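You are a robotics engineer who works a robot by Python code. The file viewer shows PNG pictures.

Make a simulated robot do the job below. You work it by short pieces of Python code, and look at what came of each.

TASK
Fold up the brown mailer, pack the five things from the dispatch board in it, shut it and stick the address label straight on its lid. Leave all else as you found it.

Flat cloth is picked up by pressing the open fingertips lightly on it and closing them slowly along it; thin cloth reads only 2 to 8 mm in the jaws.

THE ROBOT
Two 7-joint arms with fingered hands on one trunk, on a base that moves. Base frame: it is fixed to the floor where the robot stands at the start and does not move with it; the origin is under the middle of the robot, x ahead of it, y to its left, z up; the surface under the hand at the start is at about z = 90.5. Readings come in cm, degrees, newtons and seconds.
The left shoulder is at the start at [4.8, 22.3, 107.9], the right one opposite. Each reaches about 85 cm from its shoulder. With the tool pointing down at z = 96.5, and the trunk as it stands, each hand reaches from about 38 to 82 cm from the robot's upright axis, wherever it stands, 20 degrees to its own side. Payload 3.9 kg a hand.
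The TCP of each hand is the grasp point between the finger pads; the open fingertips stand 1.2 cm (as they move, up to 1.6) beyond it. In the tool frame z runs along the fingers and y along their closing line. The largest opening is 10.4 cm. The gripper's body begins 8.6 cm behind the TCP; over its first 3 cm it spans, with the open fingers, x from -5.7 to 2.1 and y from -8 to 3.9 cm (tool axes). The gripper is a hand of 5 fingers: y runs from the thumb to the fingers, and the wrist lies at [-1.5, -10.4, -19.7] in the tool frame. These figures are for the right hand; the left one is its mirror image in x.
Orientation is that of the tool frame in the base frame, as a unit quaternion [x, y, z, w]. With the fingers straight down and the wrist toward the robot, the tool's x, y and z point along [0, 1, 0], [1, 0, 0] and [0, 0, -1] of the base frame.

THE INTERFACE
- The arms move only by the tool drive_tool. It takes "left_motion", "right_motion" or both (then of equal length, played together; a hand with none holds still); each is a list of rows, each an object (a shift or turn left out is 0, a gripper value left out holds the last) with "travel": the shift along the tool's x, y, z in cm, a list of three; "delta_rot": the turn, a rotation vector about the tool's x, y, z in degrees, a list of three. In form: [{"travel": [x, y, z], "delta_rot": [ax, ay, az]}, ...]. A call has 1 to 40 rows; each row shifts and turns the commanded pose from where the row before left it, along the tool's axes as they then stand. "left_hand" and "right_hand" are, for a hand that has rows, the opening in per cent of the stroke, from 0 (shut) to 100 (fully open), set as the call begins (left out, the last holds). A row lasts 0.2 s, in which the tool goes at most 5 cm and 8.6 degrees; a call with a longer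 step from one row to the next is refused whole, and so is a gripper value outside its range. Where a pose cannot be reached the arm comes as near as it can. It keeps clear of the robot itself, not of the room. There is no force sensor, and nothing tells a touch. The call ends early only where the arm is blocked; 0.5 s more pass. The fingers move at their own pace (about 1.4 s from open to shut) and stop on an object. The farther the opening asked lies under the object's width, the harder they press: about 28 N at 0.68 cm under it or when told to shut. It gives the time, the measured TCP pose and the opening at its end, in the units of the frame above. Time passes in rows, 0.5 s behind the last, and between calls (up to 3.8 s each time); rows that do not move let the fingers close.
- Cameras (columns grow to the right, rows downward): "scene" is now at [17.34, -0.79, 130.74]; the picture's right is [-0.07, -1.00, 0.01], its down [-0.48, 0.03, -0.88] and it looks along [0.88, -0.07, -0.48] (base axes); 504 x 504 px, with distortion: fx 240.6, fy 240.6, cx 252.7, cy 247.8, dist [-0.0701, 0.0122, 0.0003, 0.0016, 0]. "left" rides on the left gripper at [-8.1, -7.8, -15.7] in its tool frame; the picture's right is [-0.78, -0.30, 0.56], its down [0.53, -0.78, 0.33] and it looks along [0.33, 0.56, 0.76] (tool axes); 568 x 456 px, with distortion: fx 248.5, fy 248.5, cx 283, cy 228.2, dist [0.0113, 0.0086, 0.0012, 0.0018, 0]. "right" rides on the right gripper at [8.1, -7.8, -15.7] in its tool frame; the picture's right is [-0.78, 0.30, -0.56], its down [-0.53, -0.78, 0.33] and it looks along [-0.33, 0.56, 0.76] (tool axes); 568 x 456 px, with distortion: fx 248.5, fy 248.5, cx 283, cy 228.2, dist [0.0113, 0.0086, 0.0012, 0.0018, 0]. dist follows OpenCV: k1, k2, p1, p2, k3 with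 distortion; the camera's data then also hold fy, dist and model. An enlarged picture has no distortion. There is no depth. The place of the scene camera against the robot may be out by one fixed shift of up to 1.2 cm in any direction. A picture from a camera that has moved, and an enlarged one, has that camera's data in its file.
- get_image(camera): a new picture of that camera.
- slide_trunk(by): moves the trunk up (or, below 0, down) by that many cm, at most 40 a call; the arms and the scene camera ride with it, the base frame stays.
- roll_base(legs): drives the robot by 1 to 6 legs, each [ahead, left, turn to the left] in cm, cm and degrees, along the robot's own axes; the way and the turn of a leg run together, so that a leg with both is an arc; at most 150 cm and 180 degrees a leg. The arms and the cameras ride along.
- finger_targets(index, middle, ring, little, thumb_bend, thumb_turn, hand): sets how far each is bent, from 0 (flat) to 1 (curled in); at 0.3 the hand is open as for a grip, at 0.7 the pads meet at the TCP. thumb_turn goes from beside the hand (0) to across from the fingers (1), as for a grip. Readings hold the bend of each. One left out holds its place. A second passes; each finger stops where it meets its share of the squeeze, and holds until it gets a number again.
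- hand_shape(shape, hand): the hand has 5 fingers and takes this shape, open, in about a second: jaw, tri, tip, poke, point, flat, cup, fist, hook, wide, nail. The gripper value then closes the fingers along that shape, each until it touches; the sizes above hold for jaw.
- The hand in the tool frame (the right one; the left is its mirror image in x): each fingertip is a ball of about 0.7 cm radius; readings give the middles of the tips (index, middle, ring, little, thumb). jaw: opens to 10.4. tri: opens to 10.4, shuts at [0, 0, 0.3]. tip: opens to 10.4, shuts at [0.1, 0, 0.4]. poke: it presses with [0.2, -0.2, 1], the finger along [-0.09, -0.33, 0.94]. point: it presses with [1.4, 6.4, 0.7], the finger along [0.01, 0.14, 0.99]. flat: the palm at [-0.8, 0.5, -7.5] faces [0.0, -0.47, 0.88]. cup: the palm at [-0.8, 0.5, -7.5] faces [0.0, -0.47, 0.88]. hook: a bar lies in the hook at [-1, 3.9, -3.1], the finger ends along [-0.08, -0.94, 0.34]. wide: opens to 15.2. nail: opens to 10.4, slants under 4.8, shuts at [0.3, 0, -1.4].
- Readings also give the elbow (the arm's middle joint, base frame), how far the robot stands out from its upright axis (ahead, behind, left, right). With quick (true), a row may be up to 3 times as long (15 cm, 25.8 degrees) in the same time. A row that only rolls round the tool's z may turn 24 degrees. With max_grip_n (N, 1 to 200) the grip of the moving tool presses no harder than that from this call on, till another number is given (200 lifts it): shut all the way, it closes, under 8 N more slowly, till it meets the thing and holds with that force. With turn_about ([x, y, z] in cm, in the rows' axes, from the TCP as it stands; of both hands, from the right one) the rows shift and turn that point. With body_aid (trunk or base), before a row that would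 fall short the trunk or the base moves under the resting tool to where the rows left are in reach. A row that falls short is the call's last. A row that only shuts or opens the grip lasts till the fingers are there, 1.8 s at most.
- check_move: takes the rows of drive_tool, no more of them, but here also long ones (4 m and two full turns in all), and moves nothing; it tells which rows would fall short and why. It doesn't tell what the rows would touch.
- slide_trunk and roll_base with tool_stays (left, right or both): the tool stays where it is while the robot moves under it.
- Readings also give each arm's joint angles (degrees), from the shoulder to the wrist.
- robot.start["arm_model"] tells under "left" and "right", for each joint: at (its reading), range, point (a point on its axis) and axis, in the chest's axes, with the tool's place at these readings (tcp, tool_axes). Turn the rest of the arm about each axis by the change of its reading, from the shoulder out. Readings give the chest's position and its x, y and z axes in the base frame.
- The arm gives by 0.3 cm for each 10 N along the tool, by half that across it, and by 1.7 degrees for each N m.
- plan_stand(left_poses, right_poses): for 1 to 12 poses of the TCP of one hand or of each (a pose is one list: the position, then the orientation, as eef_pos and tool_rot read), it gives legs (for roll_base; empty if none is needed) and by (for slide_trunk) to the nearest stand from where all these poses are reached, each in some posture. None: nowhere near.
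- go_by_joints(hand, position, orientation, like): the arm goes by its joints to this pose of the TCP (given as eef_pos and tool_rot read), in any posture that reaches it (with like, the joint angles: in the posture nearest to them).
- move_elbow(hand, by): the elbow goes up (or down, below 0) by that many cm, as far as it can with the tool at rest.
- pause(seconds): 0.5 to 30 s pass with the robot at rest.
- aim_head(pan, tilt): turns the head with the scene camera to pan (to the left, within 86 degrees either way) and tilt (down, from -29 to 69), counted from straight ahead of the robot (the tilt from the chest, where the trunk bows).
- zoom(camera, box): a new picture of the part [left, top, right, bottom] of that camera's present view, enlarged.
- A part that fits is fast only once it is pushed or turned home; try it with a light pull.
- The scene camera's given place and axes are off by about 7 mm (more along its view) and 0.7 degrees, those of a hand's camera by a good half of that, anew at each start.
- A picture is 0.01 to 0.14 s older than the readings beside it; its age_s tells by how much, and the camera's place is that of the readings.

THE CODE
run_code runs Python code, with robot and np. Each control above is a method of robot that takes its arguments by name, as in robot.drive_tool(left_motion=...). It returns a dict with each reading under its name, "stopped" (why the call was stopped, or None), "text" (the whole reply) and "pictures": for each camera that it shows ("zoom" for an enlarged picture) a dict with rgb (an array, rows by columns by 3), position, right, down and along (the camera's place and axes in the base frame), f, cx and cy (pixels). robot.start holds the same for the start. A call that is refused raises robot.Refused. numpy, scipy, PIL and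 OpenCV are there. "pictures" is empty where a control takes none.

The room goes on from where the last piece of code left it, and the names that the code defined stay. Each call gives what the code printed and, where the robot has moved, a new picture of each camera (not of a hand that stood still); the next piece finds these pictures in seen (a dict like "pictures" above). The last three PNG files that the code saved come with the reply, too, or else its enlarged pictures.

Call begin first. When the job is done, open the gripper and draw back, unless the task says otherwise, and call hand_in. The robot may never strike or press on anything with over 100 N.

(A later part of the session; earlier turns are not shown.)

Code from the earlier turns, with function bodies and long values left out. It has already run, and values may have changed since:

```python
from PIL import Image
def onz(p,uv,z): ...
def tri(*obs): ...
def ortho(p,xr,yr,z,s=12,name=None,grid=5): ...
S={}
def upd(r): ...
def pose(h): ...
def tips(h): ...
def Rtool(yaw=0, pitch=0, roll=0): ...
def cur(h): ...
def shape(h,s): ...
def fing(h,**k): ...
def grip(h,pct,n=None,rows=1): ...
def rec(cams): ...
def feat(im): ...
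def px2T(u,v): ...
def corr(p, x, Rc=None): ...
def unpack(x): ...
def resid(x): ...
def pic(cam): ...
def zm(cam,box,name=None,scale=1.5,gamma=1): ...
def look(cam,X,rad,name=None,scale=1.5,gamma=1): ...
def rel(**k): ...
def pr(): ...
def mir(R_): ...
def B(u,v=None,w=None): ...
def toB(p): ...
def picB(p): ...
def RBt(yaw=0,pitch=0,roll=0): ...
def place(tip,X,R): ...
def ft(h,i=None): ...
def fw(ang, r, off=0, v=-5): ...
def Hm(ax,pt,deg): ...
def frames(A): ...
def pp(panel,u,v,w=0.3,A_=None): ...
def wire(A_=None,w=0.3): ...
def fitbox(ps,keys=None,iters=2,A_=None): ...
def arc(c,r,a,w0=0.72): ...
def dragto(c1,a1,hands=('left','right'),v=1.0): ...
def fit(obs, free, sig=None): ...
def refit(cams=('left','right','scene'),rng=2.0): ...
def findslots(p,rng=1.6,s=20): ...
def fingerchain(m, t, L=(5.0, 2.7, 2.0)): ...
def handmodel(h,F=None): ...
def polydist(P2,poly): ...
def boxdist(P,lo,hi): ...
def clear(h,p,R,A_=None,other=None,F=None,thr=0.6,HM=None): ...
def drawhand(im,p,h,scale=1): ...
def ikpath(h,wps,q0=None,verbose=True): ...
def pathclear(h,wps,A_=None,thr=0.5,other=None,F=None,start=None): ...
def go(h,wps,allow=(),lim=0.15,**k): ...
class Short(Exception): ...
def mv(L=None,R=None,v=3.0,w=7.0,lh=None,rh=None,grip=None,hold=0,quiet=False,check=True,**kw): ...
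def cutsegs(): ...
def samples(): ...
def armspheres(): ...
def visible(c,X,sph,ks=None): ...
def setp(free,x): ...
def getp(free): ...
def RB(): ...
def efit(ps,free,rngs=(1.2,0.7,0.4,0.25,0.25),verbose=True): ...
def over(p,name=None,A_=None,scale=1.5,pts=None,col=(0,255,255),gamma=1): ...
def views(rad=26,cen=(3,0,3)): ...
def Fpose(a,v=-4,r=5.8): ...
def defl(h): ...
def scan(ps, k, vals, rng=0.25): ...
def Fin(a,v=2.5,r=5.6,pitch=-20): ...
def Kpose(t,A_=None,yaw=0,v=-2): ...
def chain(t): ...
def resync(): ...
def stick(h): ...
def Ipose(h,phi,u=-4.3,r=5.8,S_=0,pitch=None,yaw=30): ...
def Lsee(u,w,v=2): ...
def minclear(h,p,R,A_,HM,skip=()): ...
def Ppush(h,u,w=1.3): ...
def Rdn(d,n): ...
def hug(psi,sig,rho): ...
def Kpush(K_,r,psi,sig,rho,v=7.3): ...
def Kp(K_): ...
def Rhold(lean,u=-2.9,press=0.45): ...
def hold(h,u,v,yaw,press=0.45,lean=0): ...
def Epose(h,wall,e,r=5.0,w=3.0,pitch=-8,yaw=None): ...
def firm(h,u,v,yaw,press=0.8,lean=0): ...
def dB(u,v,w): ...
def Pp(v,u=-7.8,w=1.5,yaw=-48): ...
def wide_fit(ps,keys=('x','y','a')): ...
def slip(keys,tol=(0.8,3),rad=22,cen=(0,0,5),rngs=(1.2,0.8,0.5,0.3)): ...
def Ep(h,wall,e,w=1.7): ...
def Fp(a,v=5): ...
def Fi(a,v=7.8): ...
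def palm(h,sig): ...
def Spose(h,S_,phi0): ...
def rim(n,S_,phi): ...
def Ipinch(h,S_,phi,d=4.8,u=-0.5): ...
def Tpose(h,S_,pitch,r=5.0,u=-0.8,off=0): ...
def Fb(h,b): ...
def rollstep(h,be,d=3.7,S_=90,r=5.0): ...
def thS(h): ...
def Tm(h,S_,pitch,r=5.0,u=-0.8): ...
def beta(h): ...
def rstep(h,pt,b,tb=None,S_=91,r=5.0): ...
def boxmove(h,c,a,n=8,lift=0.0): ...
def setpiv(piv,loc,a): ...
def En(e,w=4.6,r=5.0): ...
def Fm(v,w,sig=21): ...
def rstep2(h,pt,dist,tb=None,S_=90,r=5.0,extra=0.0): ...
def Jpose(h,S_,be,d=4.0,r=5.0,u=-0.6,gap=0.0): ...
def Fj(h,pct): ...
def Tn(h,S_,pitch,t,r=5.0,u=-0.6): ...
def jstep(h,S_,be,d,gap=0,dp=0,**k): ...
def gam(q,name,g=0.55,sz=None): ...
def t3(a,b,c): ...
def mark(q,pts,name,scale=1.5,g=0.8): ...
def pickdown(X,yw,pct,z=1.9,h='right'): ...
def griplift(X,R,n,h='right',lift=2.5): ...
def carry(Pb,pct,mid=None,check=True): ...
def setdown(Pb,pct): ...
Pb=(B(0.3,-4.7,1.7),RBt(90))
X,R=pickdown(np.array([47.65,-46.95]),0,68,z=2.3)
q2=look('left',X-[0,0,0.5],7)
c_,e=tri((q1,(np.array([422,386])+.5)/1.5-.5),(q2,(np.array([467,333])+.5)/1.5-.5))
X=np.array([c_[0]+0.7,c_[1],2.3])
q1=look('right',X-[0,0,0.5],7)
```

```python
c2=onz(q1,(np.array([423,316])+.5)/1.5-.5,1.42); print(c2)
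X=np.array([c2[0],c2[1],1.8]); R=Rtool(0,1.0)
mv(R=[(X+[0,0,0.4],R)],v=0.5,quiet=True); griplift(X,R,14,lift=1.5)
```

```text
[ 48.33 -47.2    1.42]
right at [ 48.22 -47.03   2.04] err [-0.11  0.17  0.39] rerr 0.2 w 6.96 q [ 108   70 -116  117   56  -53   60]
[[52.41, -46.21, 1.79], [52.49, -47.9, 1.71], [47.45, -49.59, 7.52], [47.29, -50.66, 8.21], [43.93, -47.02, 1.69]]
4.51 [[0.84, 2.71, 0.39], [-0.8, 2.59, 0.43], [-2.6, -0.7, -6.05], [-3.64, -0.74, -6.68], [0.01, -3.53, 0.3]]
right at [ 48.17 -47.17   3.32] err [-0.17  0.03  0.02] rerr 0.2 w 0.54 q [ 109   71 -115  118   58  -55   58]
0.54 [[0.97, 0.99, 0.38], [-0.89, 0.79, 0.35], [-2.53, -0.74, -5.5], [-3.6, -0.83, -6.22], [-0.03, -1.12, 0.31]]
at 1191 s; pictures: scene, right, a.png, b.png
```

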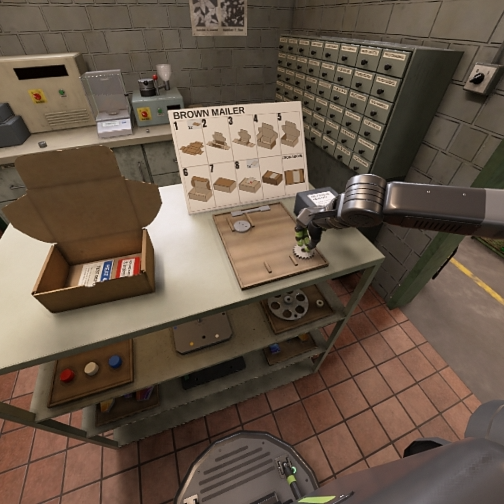

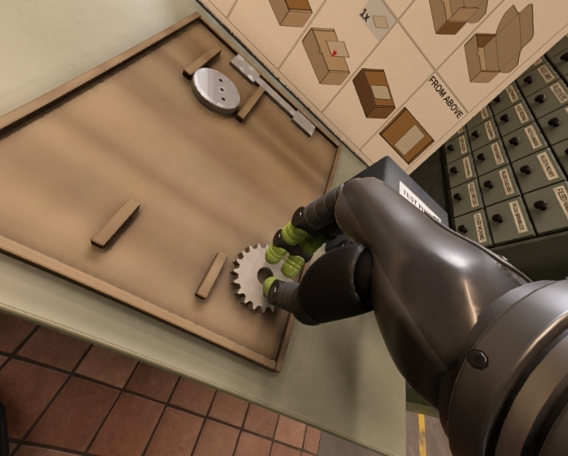

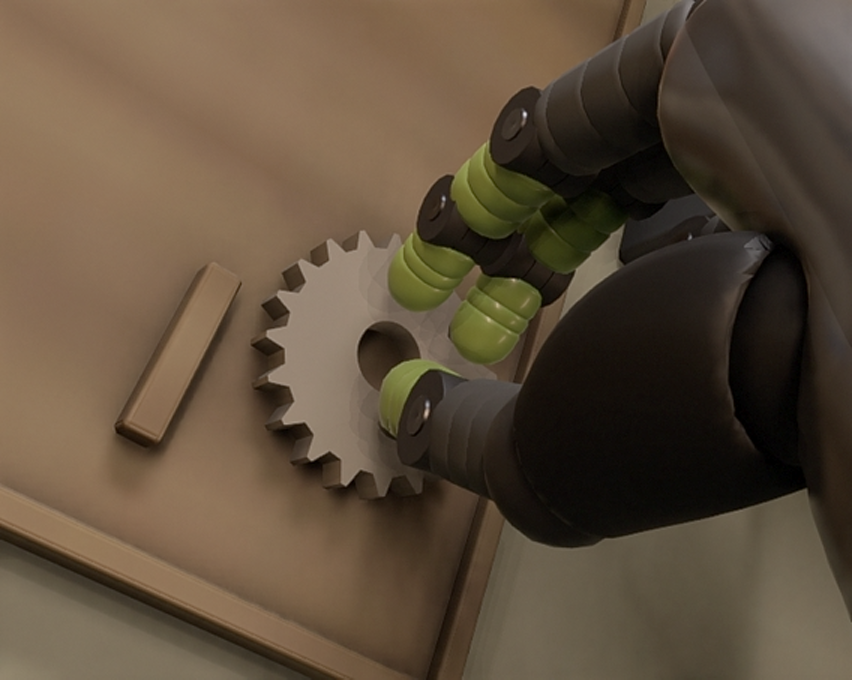

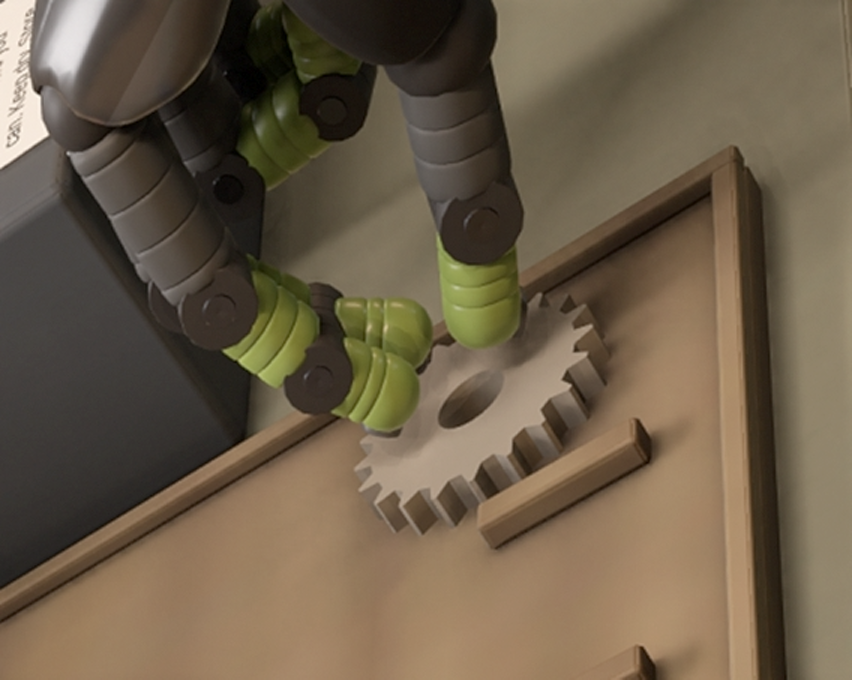

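```python
mv(R=[(X+[2,4,7],Rtool(0))],v=2,quiet=True)
grip('right',70,200); shape('right','nail'); upd(robot.pause(seconds=1.5))
ims=[]
for pct in [66,58,52,46,25]:
    grip('right',pct); upd(robot.pause(seconds=0.6)); print(pct,S['right_width'],ft('right',0),ft('right',4))
    if pct in(66,52,25): ims.append(look('left',pose('right')[0]+[0,0,1.5],5.5)['rgb'])
Image.fromarray(np.concatenate(ims,1)).save('a.png')
```

```text
66 6.93 [-0.01  4.25  0.1 ] [-0.25 -4.21  0.18]
58 5.44 [ 0.01  3.28 -0.94] [-0.01 -3.28 -0.86]
52 5.39 [-0.03  3.41 -0.99] [-0.02 -3.48 -1.04]
46 4.83 [ 0.15  3.1  -1.29] [ 0.13 -3.1  -1.44]
25 2.58 [ 0.18  1.97 -1.31] [ 0.25 -2.09 -1.52]
at 1204 s; pictures: scene, right, a.png
```

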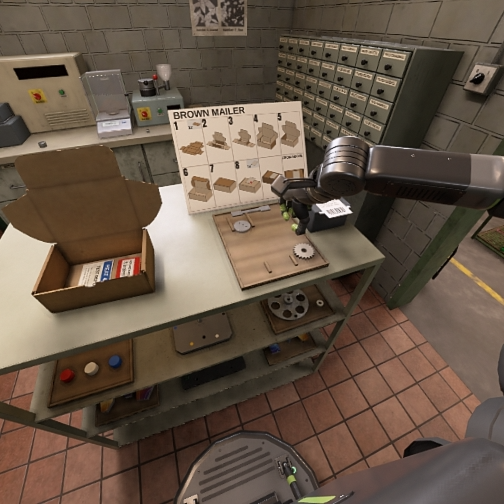

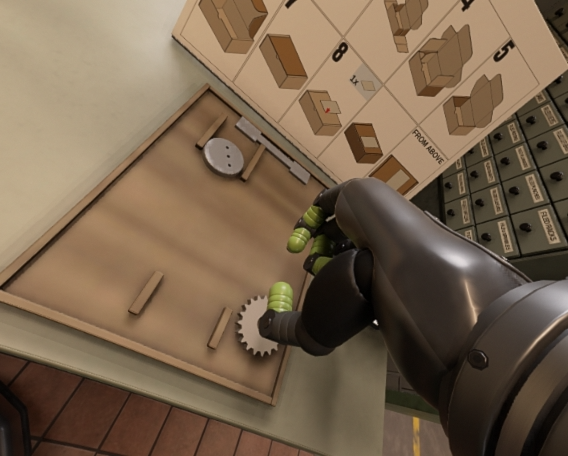

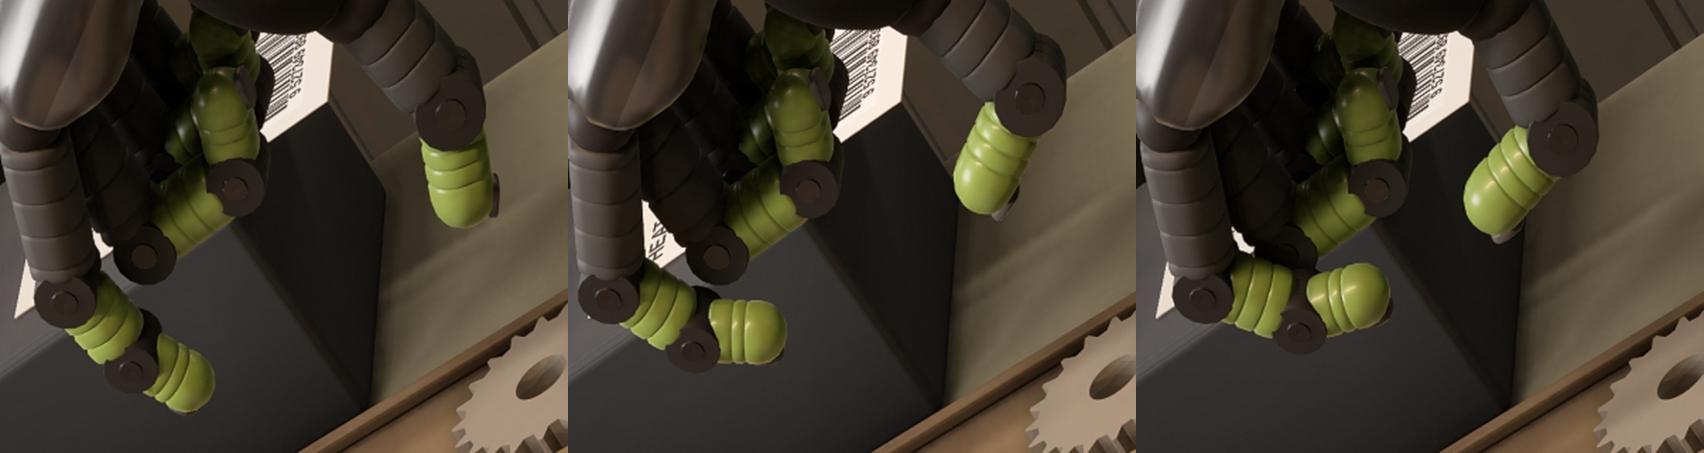

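```python
q2=look('left',[47.5,-47.2,1.4],5); ortho(q2,(42,53),(-52,-42),1.45,s=60,name='a.png',grid=1)
q1=look('right',[47.5,-47.2,1.4],5); ortho(q1,(42,53),(-52,-42),1.45,s=60,name='b.png',grid=1)
```

```text
at 1204 s; pictures: a.png, b.png
```

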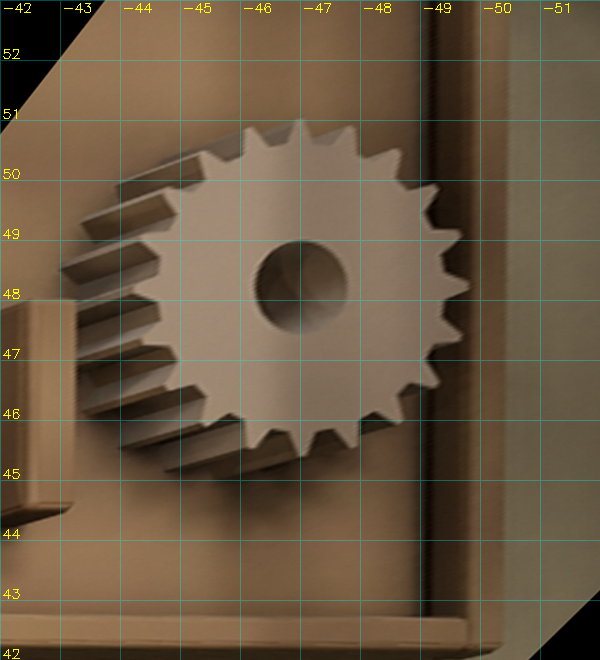

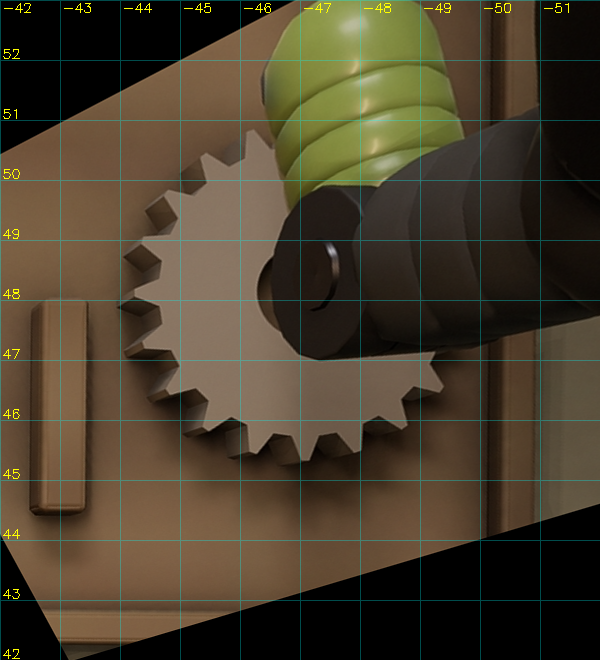

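```python
grip('right',68); shape('right','tri'); grip('right',66); upd(robot.pause(seconds=1.5)); print(ft('right'))
X=np.array([48.3,-47.07,2.0]); R=Rtool(0,0.8)
mv(R=[(X+[0,0,4],R),(X+[0,0,1.2],R)],v=1.5,quiet=True); mv(R=[(X,R)],v=0.5,hold=1); print(tips('right').round(2).tolist())
grip('right',0,4,rows=4); upd(robot.pause(seconds=1)); print(S['right_width'],ft('right').round(2).tolist())
mv(R=[(X+[3,0.5,0.05],R),(X+[6.5,6,0.05],R)],v=0.6,hold=1); print(S['right_width'],ft('right').round(2).tolist())
X=X+[6.5,6,0]; mark(look('right',X,7),[],'a.png'); mark(look('left',X,6),[],'b.png')
```

```text
[[ 0.97  4.15  0.41]
 [-1.    4.07  0.46]
 [-2.5  -0.67 -5.43]
 [-3.59 -0.77 -6.12]
 [-0.02 -4.19  0.31]]
right at [ 48.29 -46.9    2.1 ] err [-0.01  0.17  0.1 ] rerr 0.2 w 7.02 q [ 105   70 -113  117   56  -54   59]
[[52.45, -45.94, 1.76], [52.36, -47.91, 1.7], [47.53, -49.4, 7.52], [47.42, -50.49, 8.2], [44.1, -46.91, 1.72]]
4.71 [[0.91, 2.89, 0.32], [-0.92, 2.75, 0.38], [-2.52, -0.63, -6.21], [-3.62, -0.68, -6.83], [0.03, -3.54, 0.3]]
right at [ 54.71 -41.26   2.4 ] err [-0.09 -0.19  0.35] rerr 0.2 w 4.44 q [ 105   55 -111  106   59  -56   64]
4.44 [[0.79, 2.74, 0.4], [-0.9, 2.49, 0.25], [-2.52, -0.4, -6.23], [-3.63, -0.62, -6.77], [-0.01, -3.33, 0.37]]
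at 1219 s; pictures: scene, right, a.png, b.png
```

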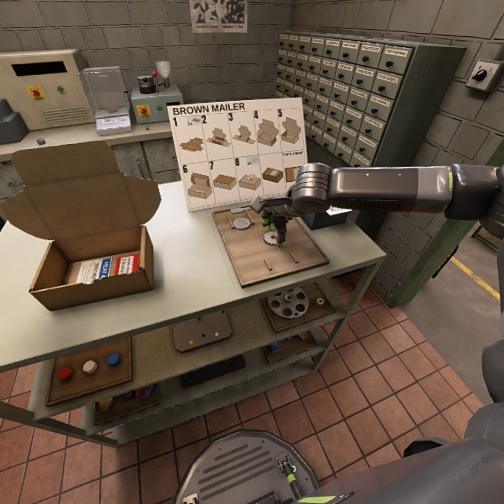

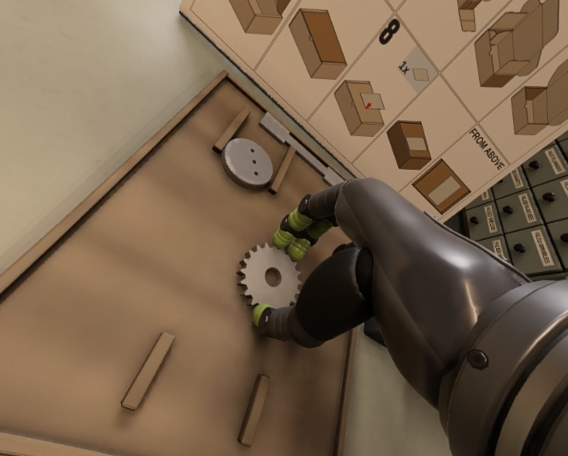

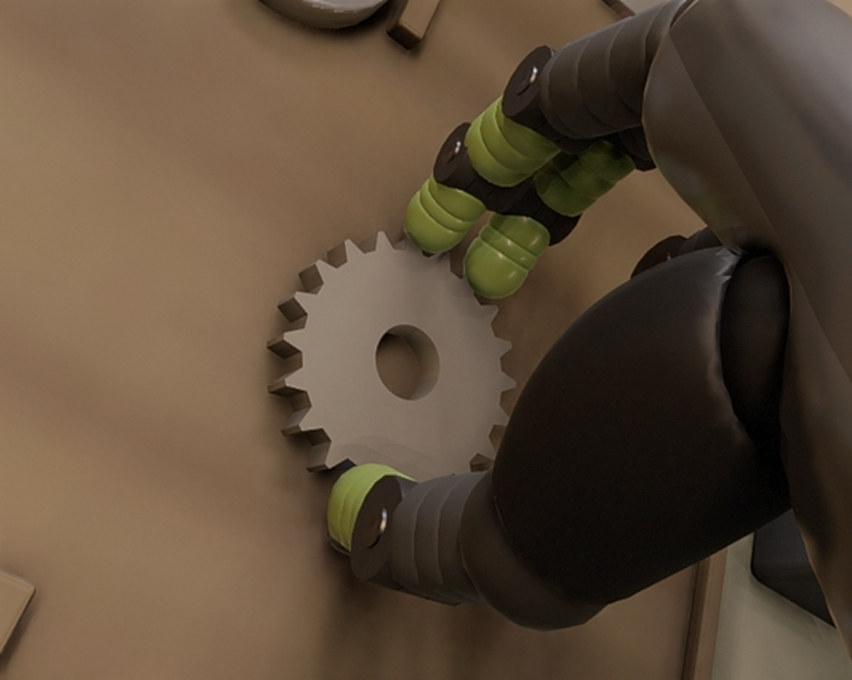

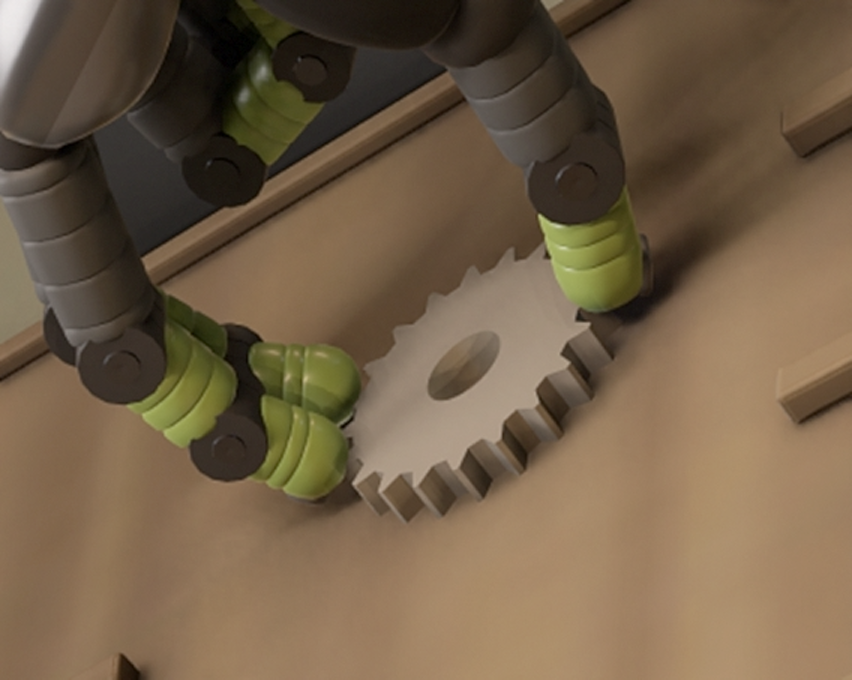

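```python
grip('right',68,200,rows=2); mv(R=[(X+[0,0,5],Rtool(0))],v=1.5,quiet=True)
shape('right','nail'); grip('right',61); upd(robot.pause(seconds=1.5)); print(S['right_width'],ft('right',0),ft('right',4))
q2=look('left',[54.7,-41.2,1.4],5); ortho(q2,(49,60),(-46,-36),1.45,s=60,name='a.png',grid=1)
```

```text
6.37 [-0.03  3.92 -0.18] [ 0.02 -4.02 -0.34]
at 1226 s; pictures: scene, right, a.png
```

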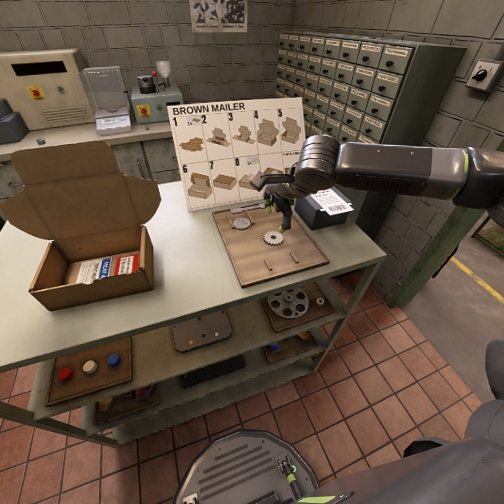

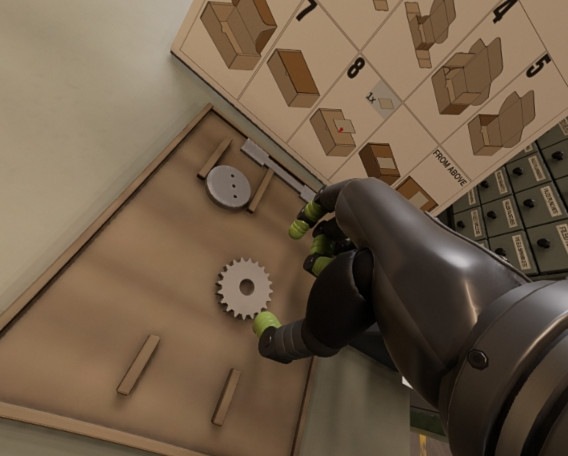

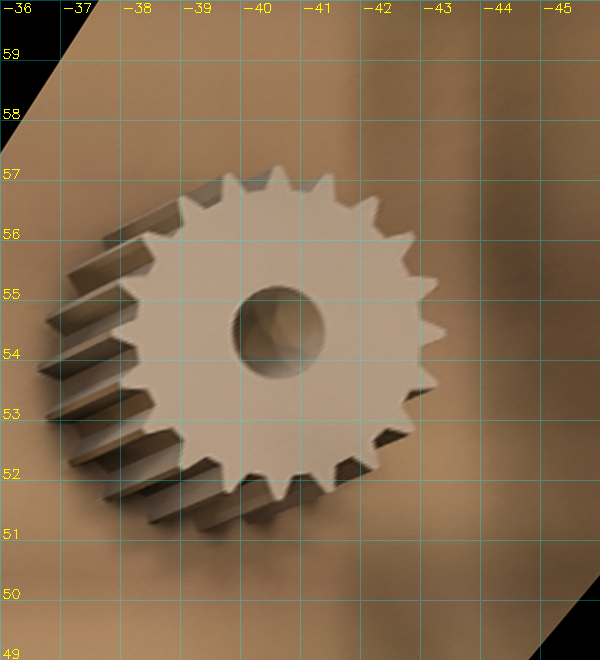

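```python
q1=look('right',[54.5,-40.7,1.4],5); ortho(q1,(49,60),(-46,-36),1.45,s=60,name='b.png',grid=1)
print(q2['position'], 'thickness',1.25*(q2['position'][2]-1.45)/(q2['position'][1]+38))
X=np.array([54.45,-40.7,1.35]); R=Rtool(0,0.8)
mv(R=[(X+[0,0,2.0],R)],v=1.0,hold=2); print(tips('right')[[0,4]].round(2).tolist())
mark(look('right',X,5),list(tips('right')[[0,4]]),'a.png')
```

```text
[26.44 20.59 38.37] thickness 0.787776776083624
right at [ 54.44 -40.73   3.37] err [-0.01 -0.03  0.02] rerr 0.2 w 6.37 q [ 105   55 -110  107   60  -57   64]
[[58.36, -40.76, 3.6], [50.42, -40.7, 3.66]]
at 1227 s; pictures: scene, right, b.png, a.png
```

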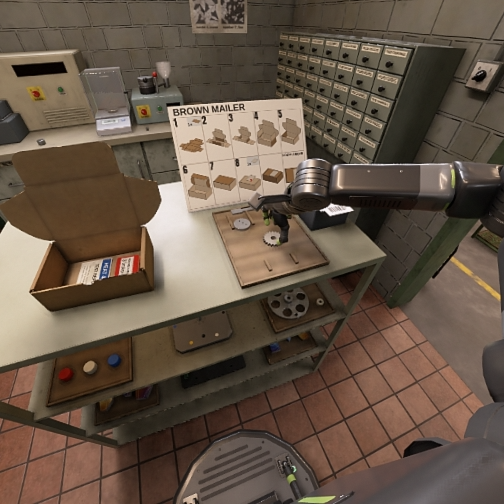

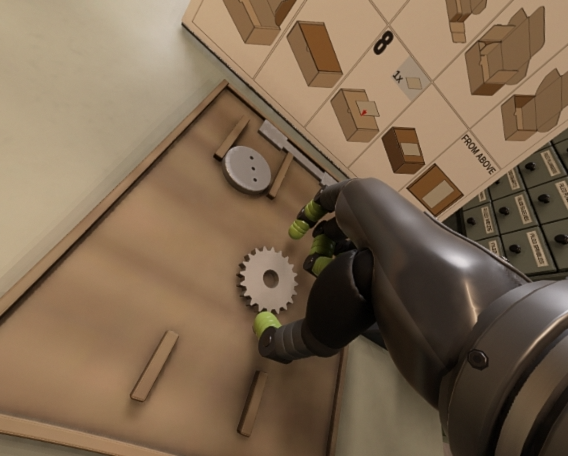

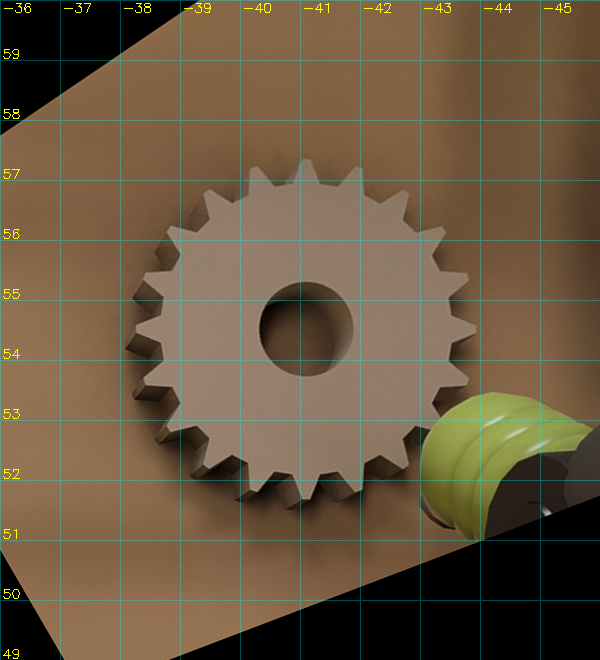

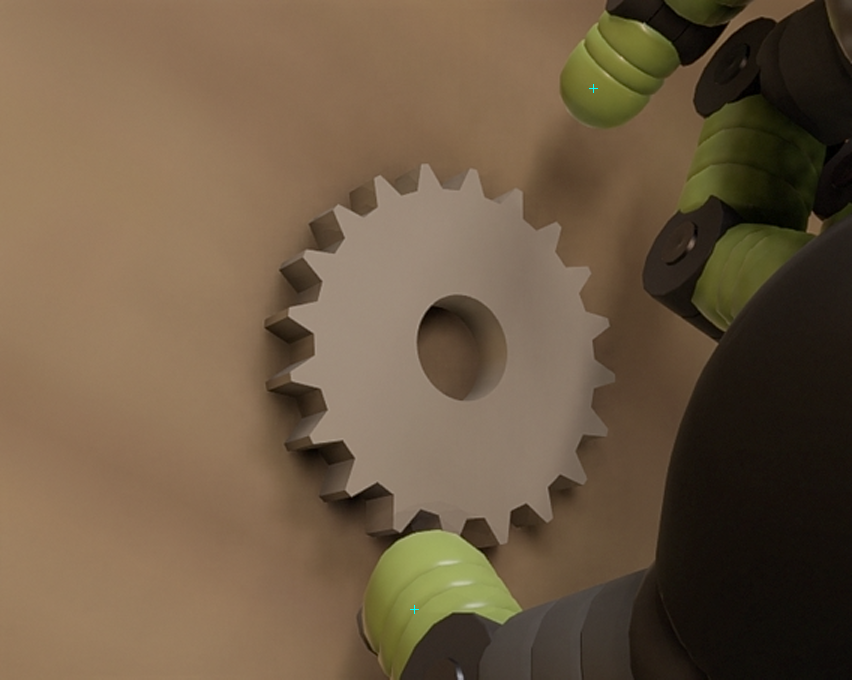

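```python
X=np.array([54.5,-40.95,1.25]); R=Rtool(9,0.8)
mv(R=[(X+[0,0,1.5],R)],v=0.7,quiet=True); mv(R=[(X,R)],v=0.4,hold=2); print(S['right_width'],tips('right')[[0,4]].round(2).tolist())
mv(R=[(X+[0,0,-0.65],R)],rh=53,grip=6,v=0.25,hold=3); print(S['right_width'],tips('right')[[0,4]].round(2).tolist(),ft('right',0),ft('right',4))
mv(R=[(X+[0,0,-0.95],R)],rh=0,grip=6,v=0.3,hold=8); print(S['right_width'],tips('right')[[0,4]].round(2).tolist(),ft('right',0),ft('right',4))
mark(look('right',X,5),[],'a.png'); mark(look('left',X,5),[],'b.png')
```

```text
right at [ 54.46 -40.98   1.44] err [-0.04 -0.03  0.19] rerr 0.3 w 6.37 q [ 103   56 -110  105   63  -49   52]
6.37 [[58.33, -40.41, 1.67], [50.53, -41.73, 1.61]]
right at [ 54.46 -40.98   0.89] err [-0.04 -0.03  0.29] rerr 0.3 w 5.62 q [ 102   56 -110  105   62  -49   52]
5.62 [[57.51, -40.51, 1.67], [51.03, -41.47, 1.58]] [ 0.    3.1  -0.74] [ 0.04 -3.45 -0.73]
right at [ 54.45 -41.06   0.73] err [-0.05 -0.11  0.43] rerr 0.3 w 5.4 q [ 102   56 -112  104   62  -48   53]
5.4 [[57.47, -40.6, 1.71], [51.08, -41.57, 1.68]] [ 0.    3.07 -0.94] [ 0.02 -3.39 -1.  ]
at 1233 s; pictures: scene, right, a.png, b.png
```

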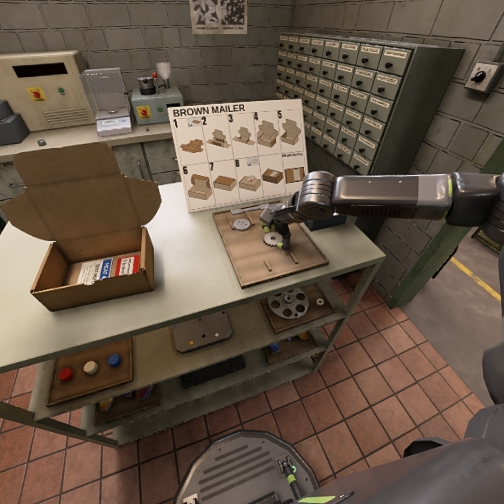

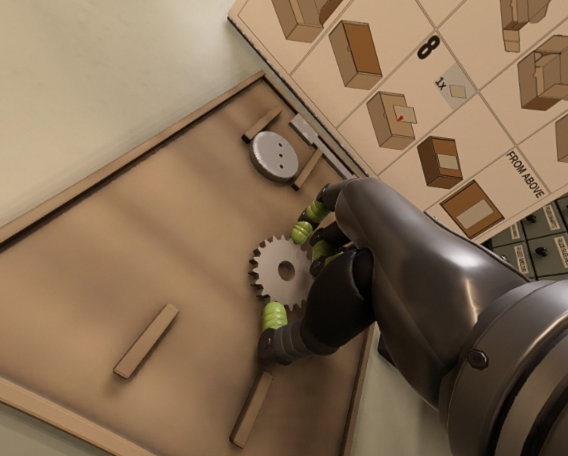

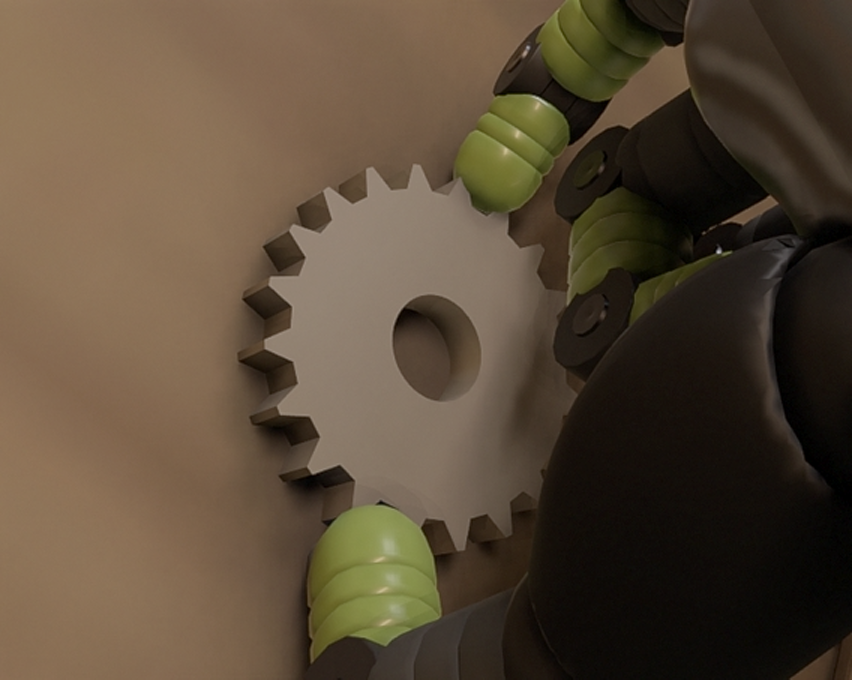

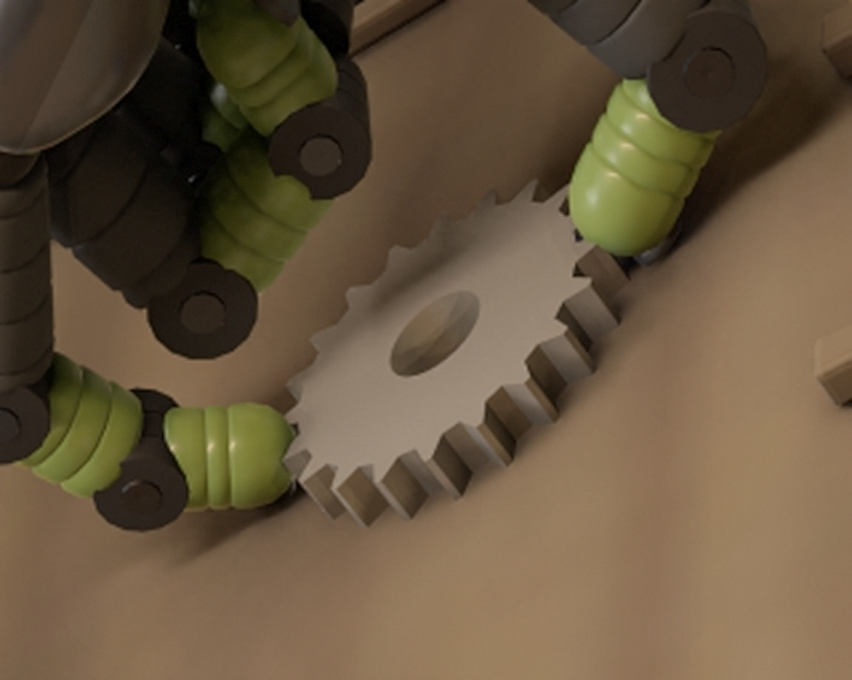

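```python
mv(R=[(X+[0,0,0.9],R)],v=0.4,hold=4); print(S['right_width'],tips('right')[[0,4]].round(2).tolist(),ft('right',0),ft('right',4))
upd(robot.pause(seconds=2)); print(S['right_width'],ft('right',0),ft('right',4))
mark(look('right',X+[0,0,1.5],5),[],'a.png'); mark(look('left',X+[0,0,1.5],5),[],'b.png')
```

```text
right at [ 54.62 -40.92   2.28] err [0.12 0.03 0.13] rerr 0.3 w 2.29 q [ 104   56 -111  105   64  -50   52]
2.29 [[56.11, -40.35, 3.79], [52.55, -40.99, 3.79]] [ 0.34  1.58 -1.49] [ 0.25 -2.03 -1.54]
0.0 [ 0.47  0.23 -1.37] [ 0.36 -0.8  -1.47]
at 1237 s; pictures: scene, right, a.png, b.png
```

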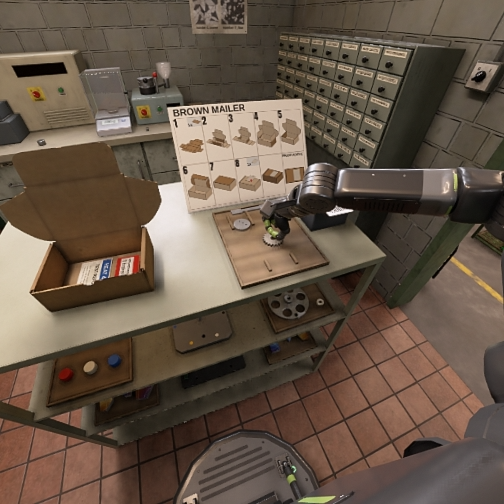

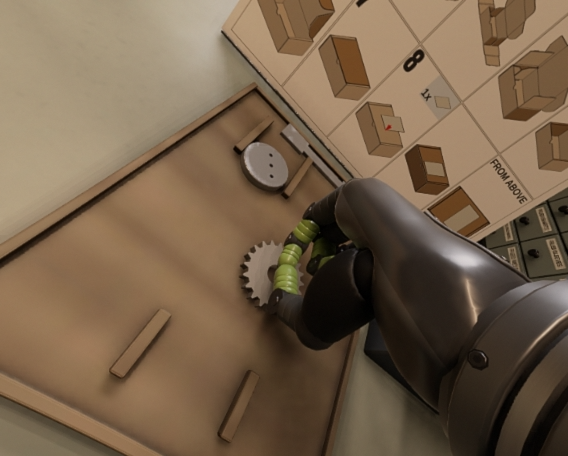

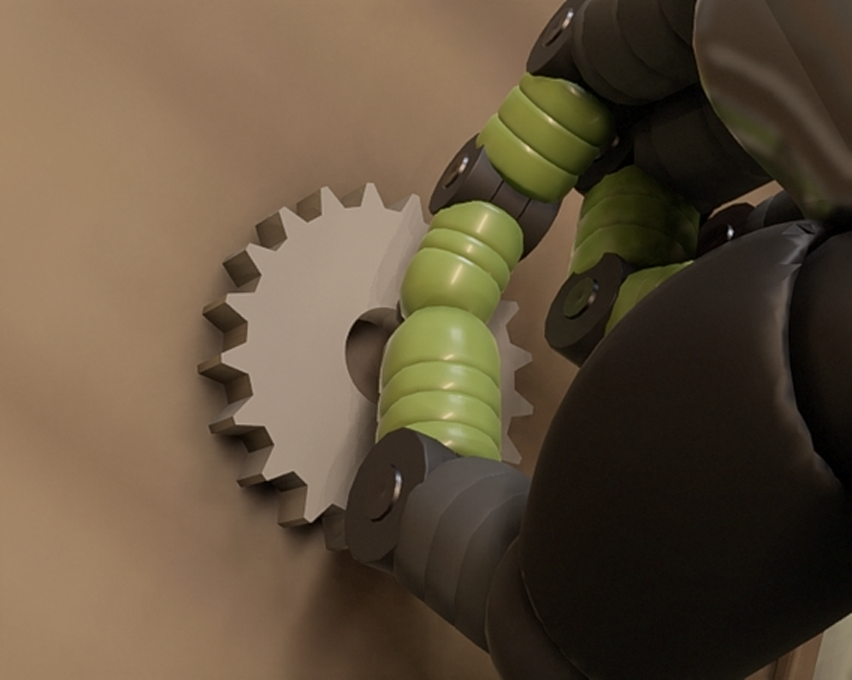

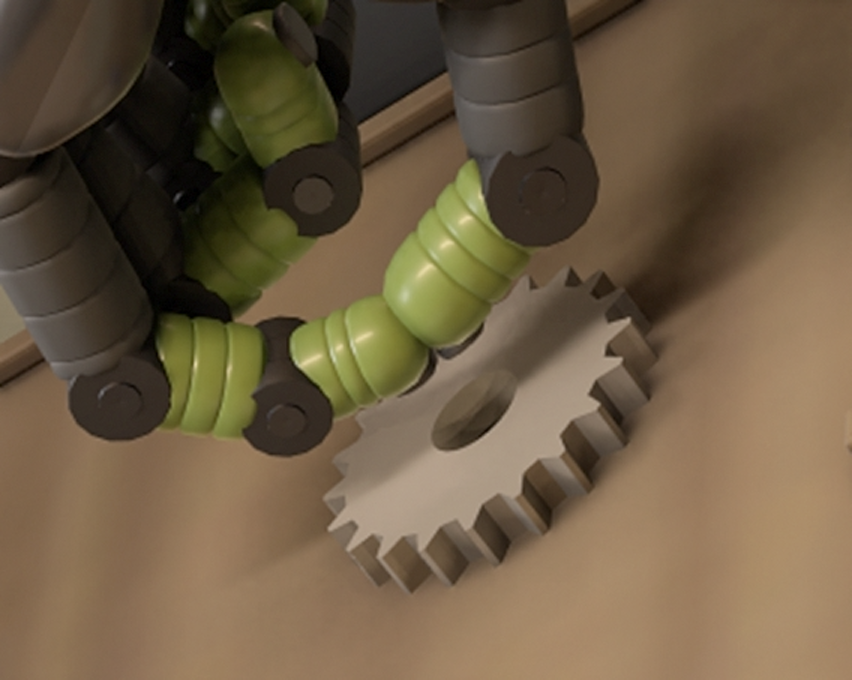

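```python
mv(R=[(X+[0,0,6],Rtool(0))],v=1.5,quiet=True); grip('right',100,200); shape('right','tri'); upd(robot.pause(seconds=2))
fing('right',index=0.27,middle=0.27,thumb_bend=0.6); upd(robot.pause(seconds=1.0)); print(ft('right'))
def findspr(c0,name='a.png'):
    q1=look('right',np.r_[c0,1.4],6); ortho(q1,(c0[0]-5,c0[0]+5),(c0[1]-5,c0[1]+5),1.4,s=60,name=name,grid=1)
findspr([54,-40]); mark(look('left',pose('right')[0]+[2,0,1],6),list(tips('right')),'b.png')
```

```text
[[ 0.73  6.26  0.18]
 [-1.09  6.38  0.27]
 [-2.5  -0.69 -5.48]
 [-3.59 -0.77 -6.21]
 [ 0.54 -2.22  0.31]]
at 1245 s; pictures: scene, right, a.png, b.png
```

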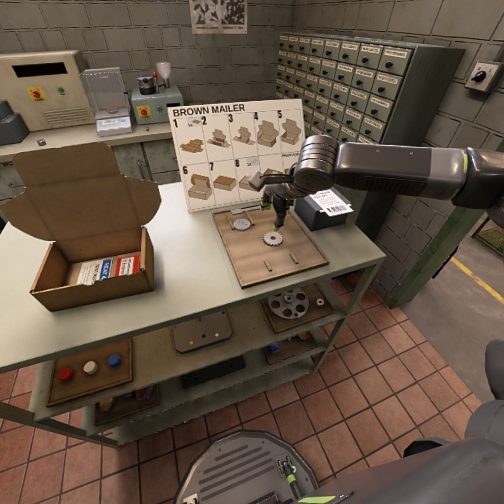

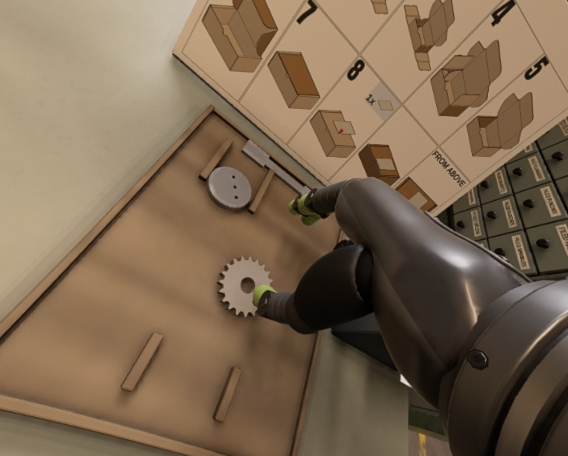

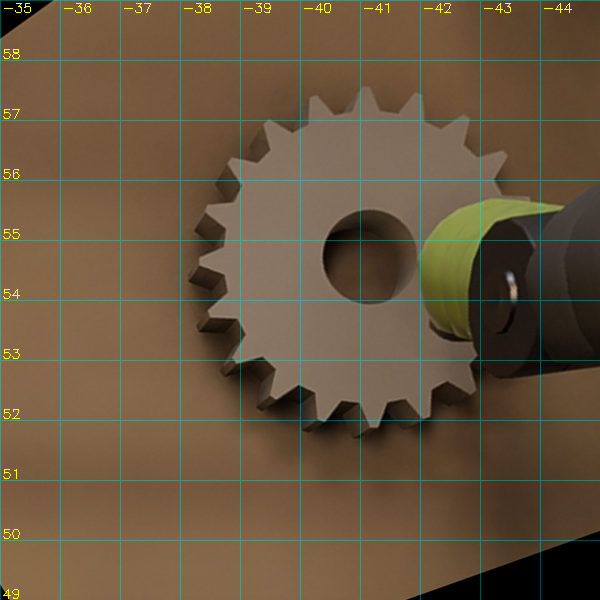

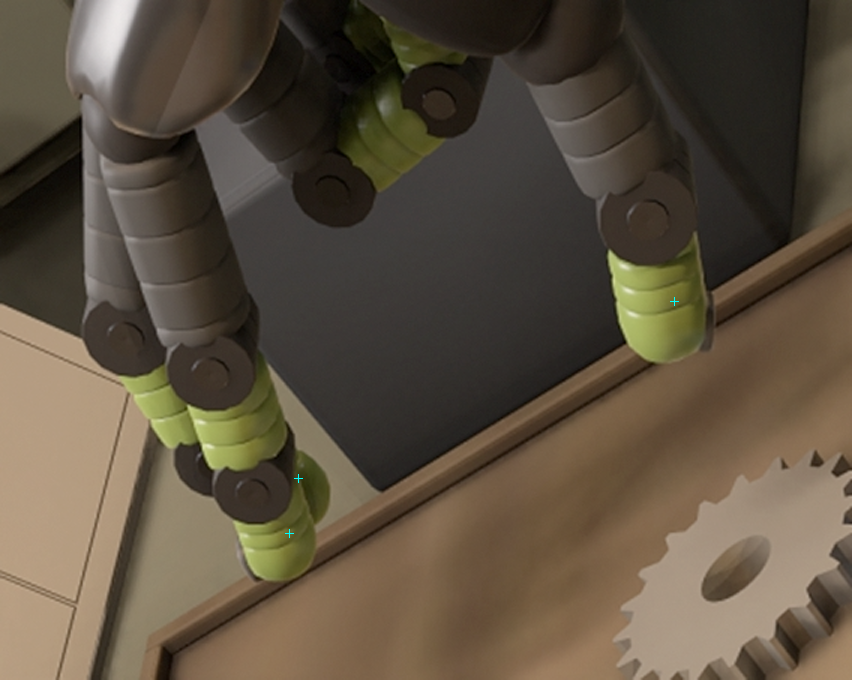

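```python
fing('right',thumb_turn=1.0,thumb_bend=0.62); grip_n=10
X=np.array([52.2,-40.85,1.7]); R=Rtool(0,-0.5)
mv(R=[(X+[0,0,2],R)],v=1.0,quiet=True,grip=10); mv(R=[(X,R)],v=0.4,hold=2); print(S['right_shape'],tips('right')[[0,1,4]].round(2).tolist(),ft('right')[[0,1,4]].round(2).tolist())
fing('right',thumb_bend=0.85); print(tips('right')[[0,1,4]].round(2).tolist(),ft('right')[[0,1,4]].round(2).tolist(),S['right_bend'])
fing('right',index=0.5,middle=0.5,thumb_bend=0.85); print(tips('right')[[0,1,4]].round(2).tolist(),ft('right')[[0,1,4]].round(2).tolist(),S['right_bend'])
c=np.array([54.9,-41.1,1.3]); mark(look('right',c,5),[],'a.png'); mark(look('left',c,5),[],'b.png')
```

```text
right at [ 52.18 -40.72   2.09] err [-0.02  0.13  0.39] rerr 0.2 w 6.7 q [ 103   57 -110  110   57  -58   66]
fingers [[58.43, -39.98, 1.86], [58.55, -41.8, 1.77], [50.22, -40.91, 1.86]] [[0.73, 6.26, 0.18], [-1.09, 6.38, 0.27], [-0.19, -1.95, 0.25]]
[[58.23, -40.01, 1.72], [58.34, -41.83, 1.64], [50.12, -40.96, 1.8]] [[0.73, 6.26, 0.18], [-1.09, 6.38, 0.27], [-0.24, -1.85, 0.18]] [0.27, 0.27, 0.95, 0.96, 0.62, 1.0]
[[57.51, -40.04, 1.65], [57.46, -41.94, 1.65], [51.18, -40.86, 1.83]] [[0.68, 5.34, 0.39], [-1.22, 5.29, 0.4], [-0.14, -0.99, 0.22]] [0.34, 0.34, 0.95, 0.96, 0.68, 1.0]
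at 1251 s; pictures: scene, right, a.png, b.png
```

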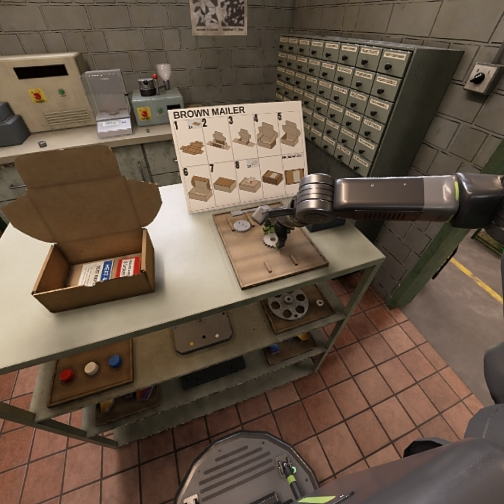

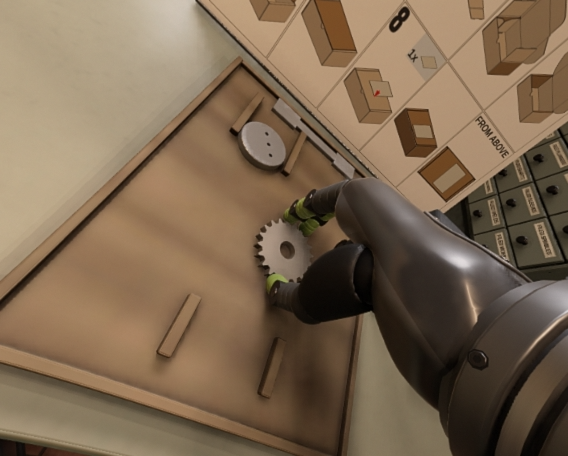

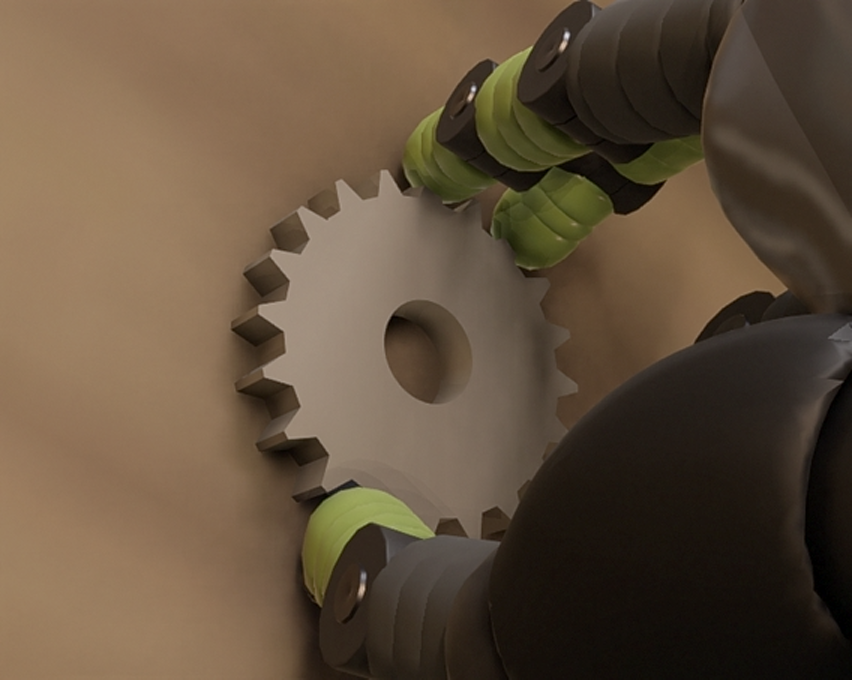

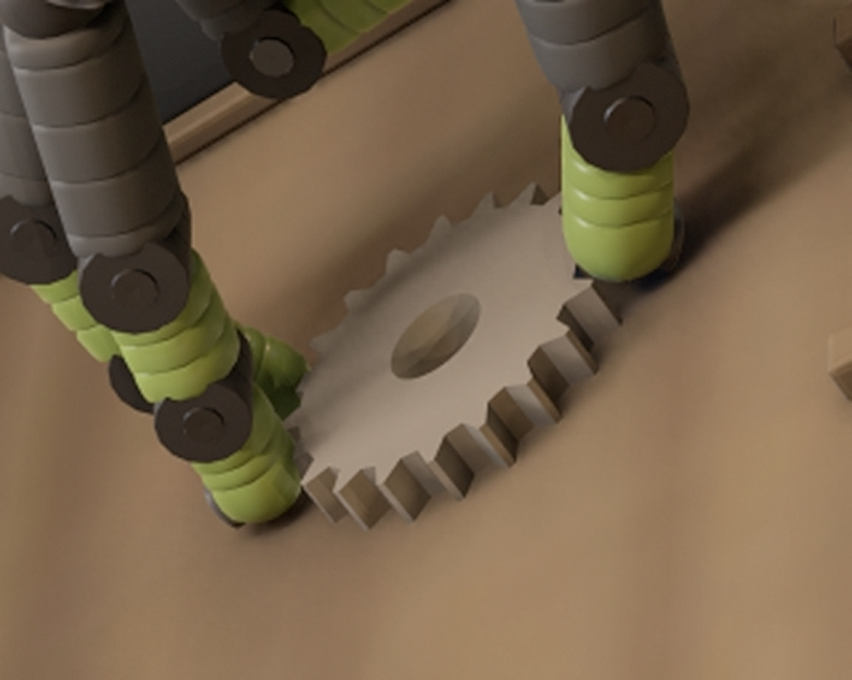

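```python
for dz in [0.4,0.7,1.0,1.5]:
    mv(R=[(X+[0,0,dz],R)],v=0.3,hold=1,quiet=True); print(dz,S['right_width'],tips('right')[[0,1,4],2].round(2).tolist(),ft('right')[[0,1,4]].round(2).tolist())
mark(look('right',c+[0,0,1],5),[],'a.png'); mark(look('left',c+[0,0,1],5),[],'b.png')
```

```text
0.4 4.25 [1.86, 1.96, 2.36] [[0.7, 5.17, 0.54], [-1.25, 5.05, 0.45], [0.04, -0.45, 0.06]]
0.7 3.9 [2.07, 2.19, 2.47] [[0.71, 4.8, 0.5], [-1.16, 4.7, 0.39], [0.33, -0.37, 0.13]]
1.0 2.1 [2.24, 2.37, 2.98] [[0.72, 3.64, 0.59], [-1.19, 3.18, 0.47], [0.23, 0.18, -0.13]]
1.5 1.92 [2.62, 2.77, 3.38] [[0.75, 3.41, 0.6], [-1.19, 3.18, 0.47], [0.23, 0.18, -0.13]]
at 1256 s; pictures: scene, right, a.png, b.png
```

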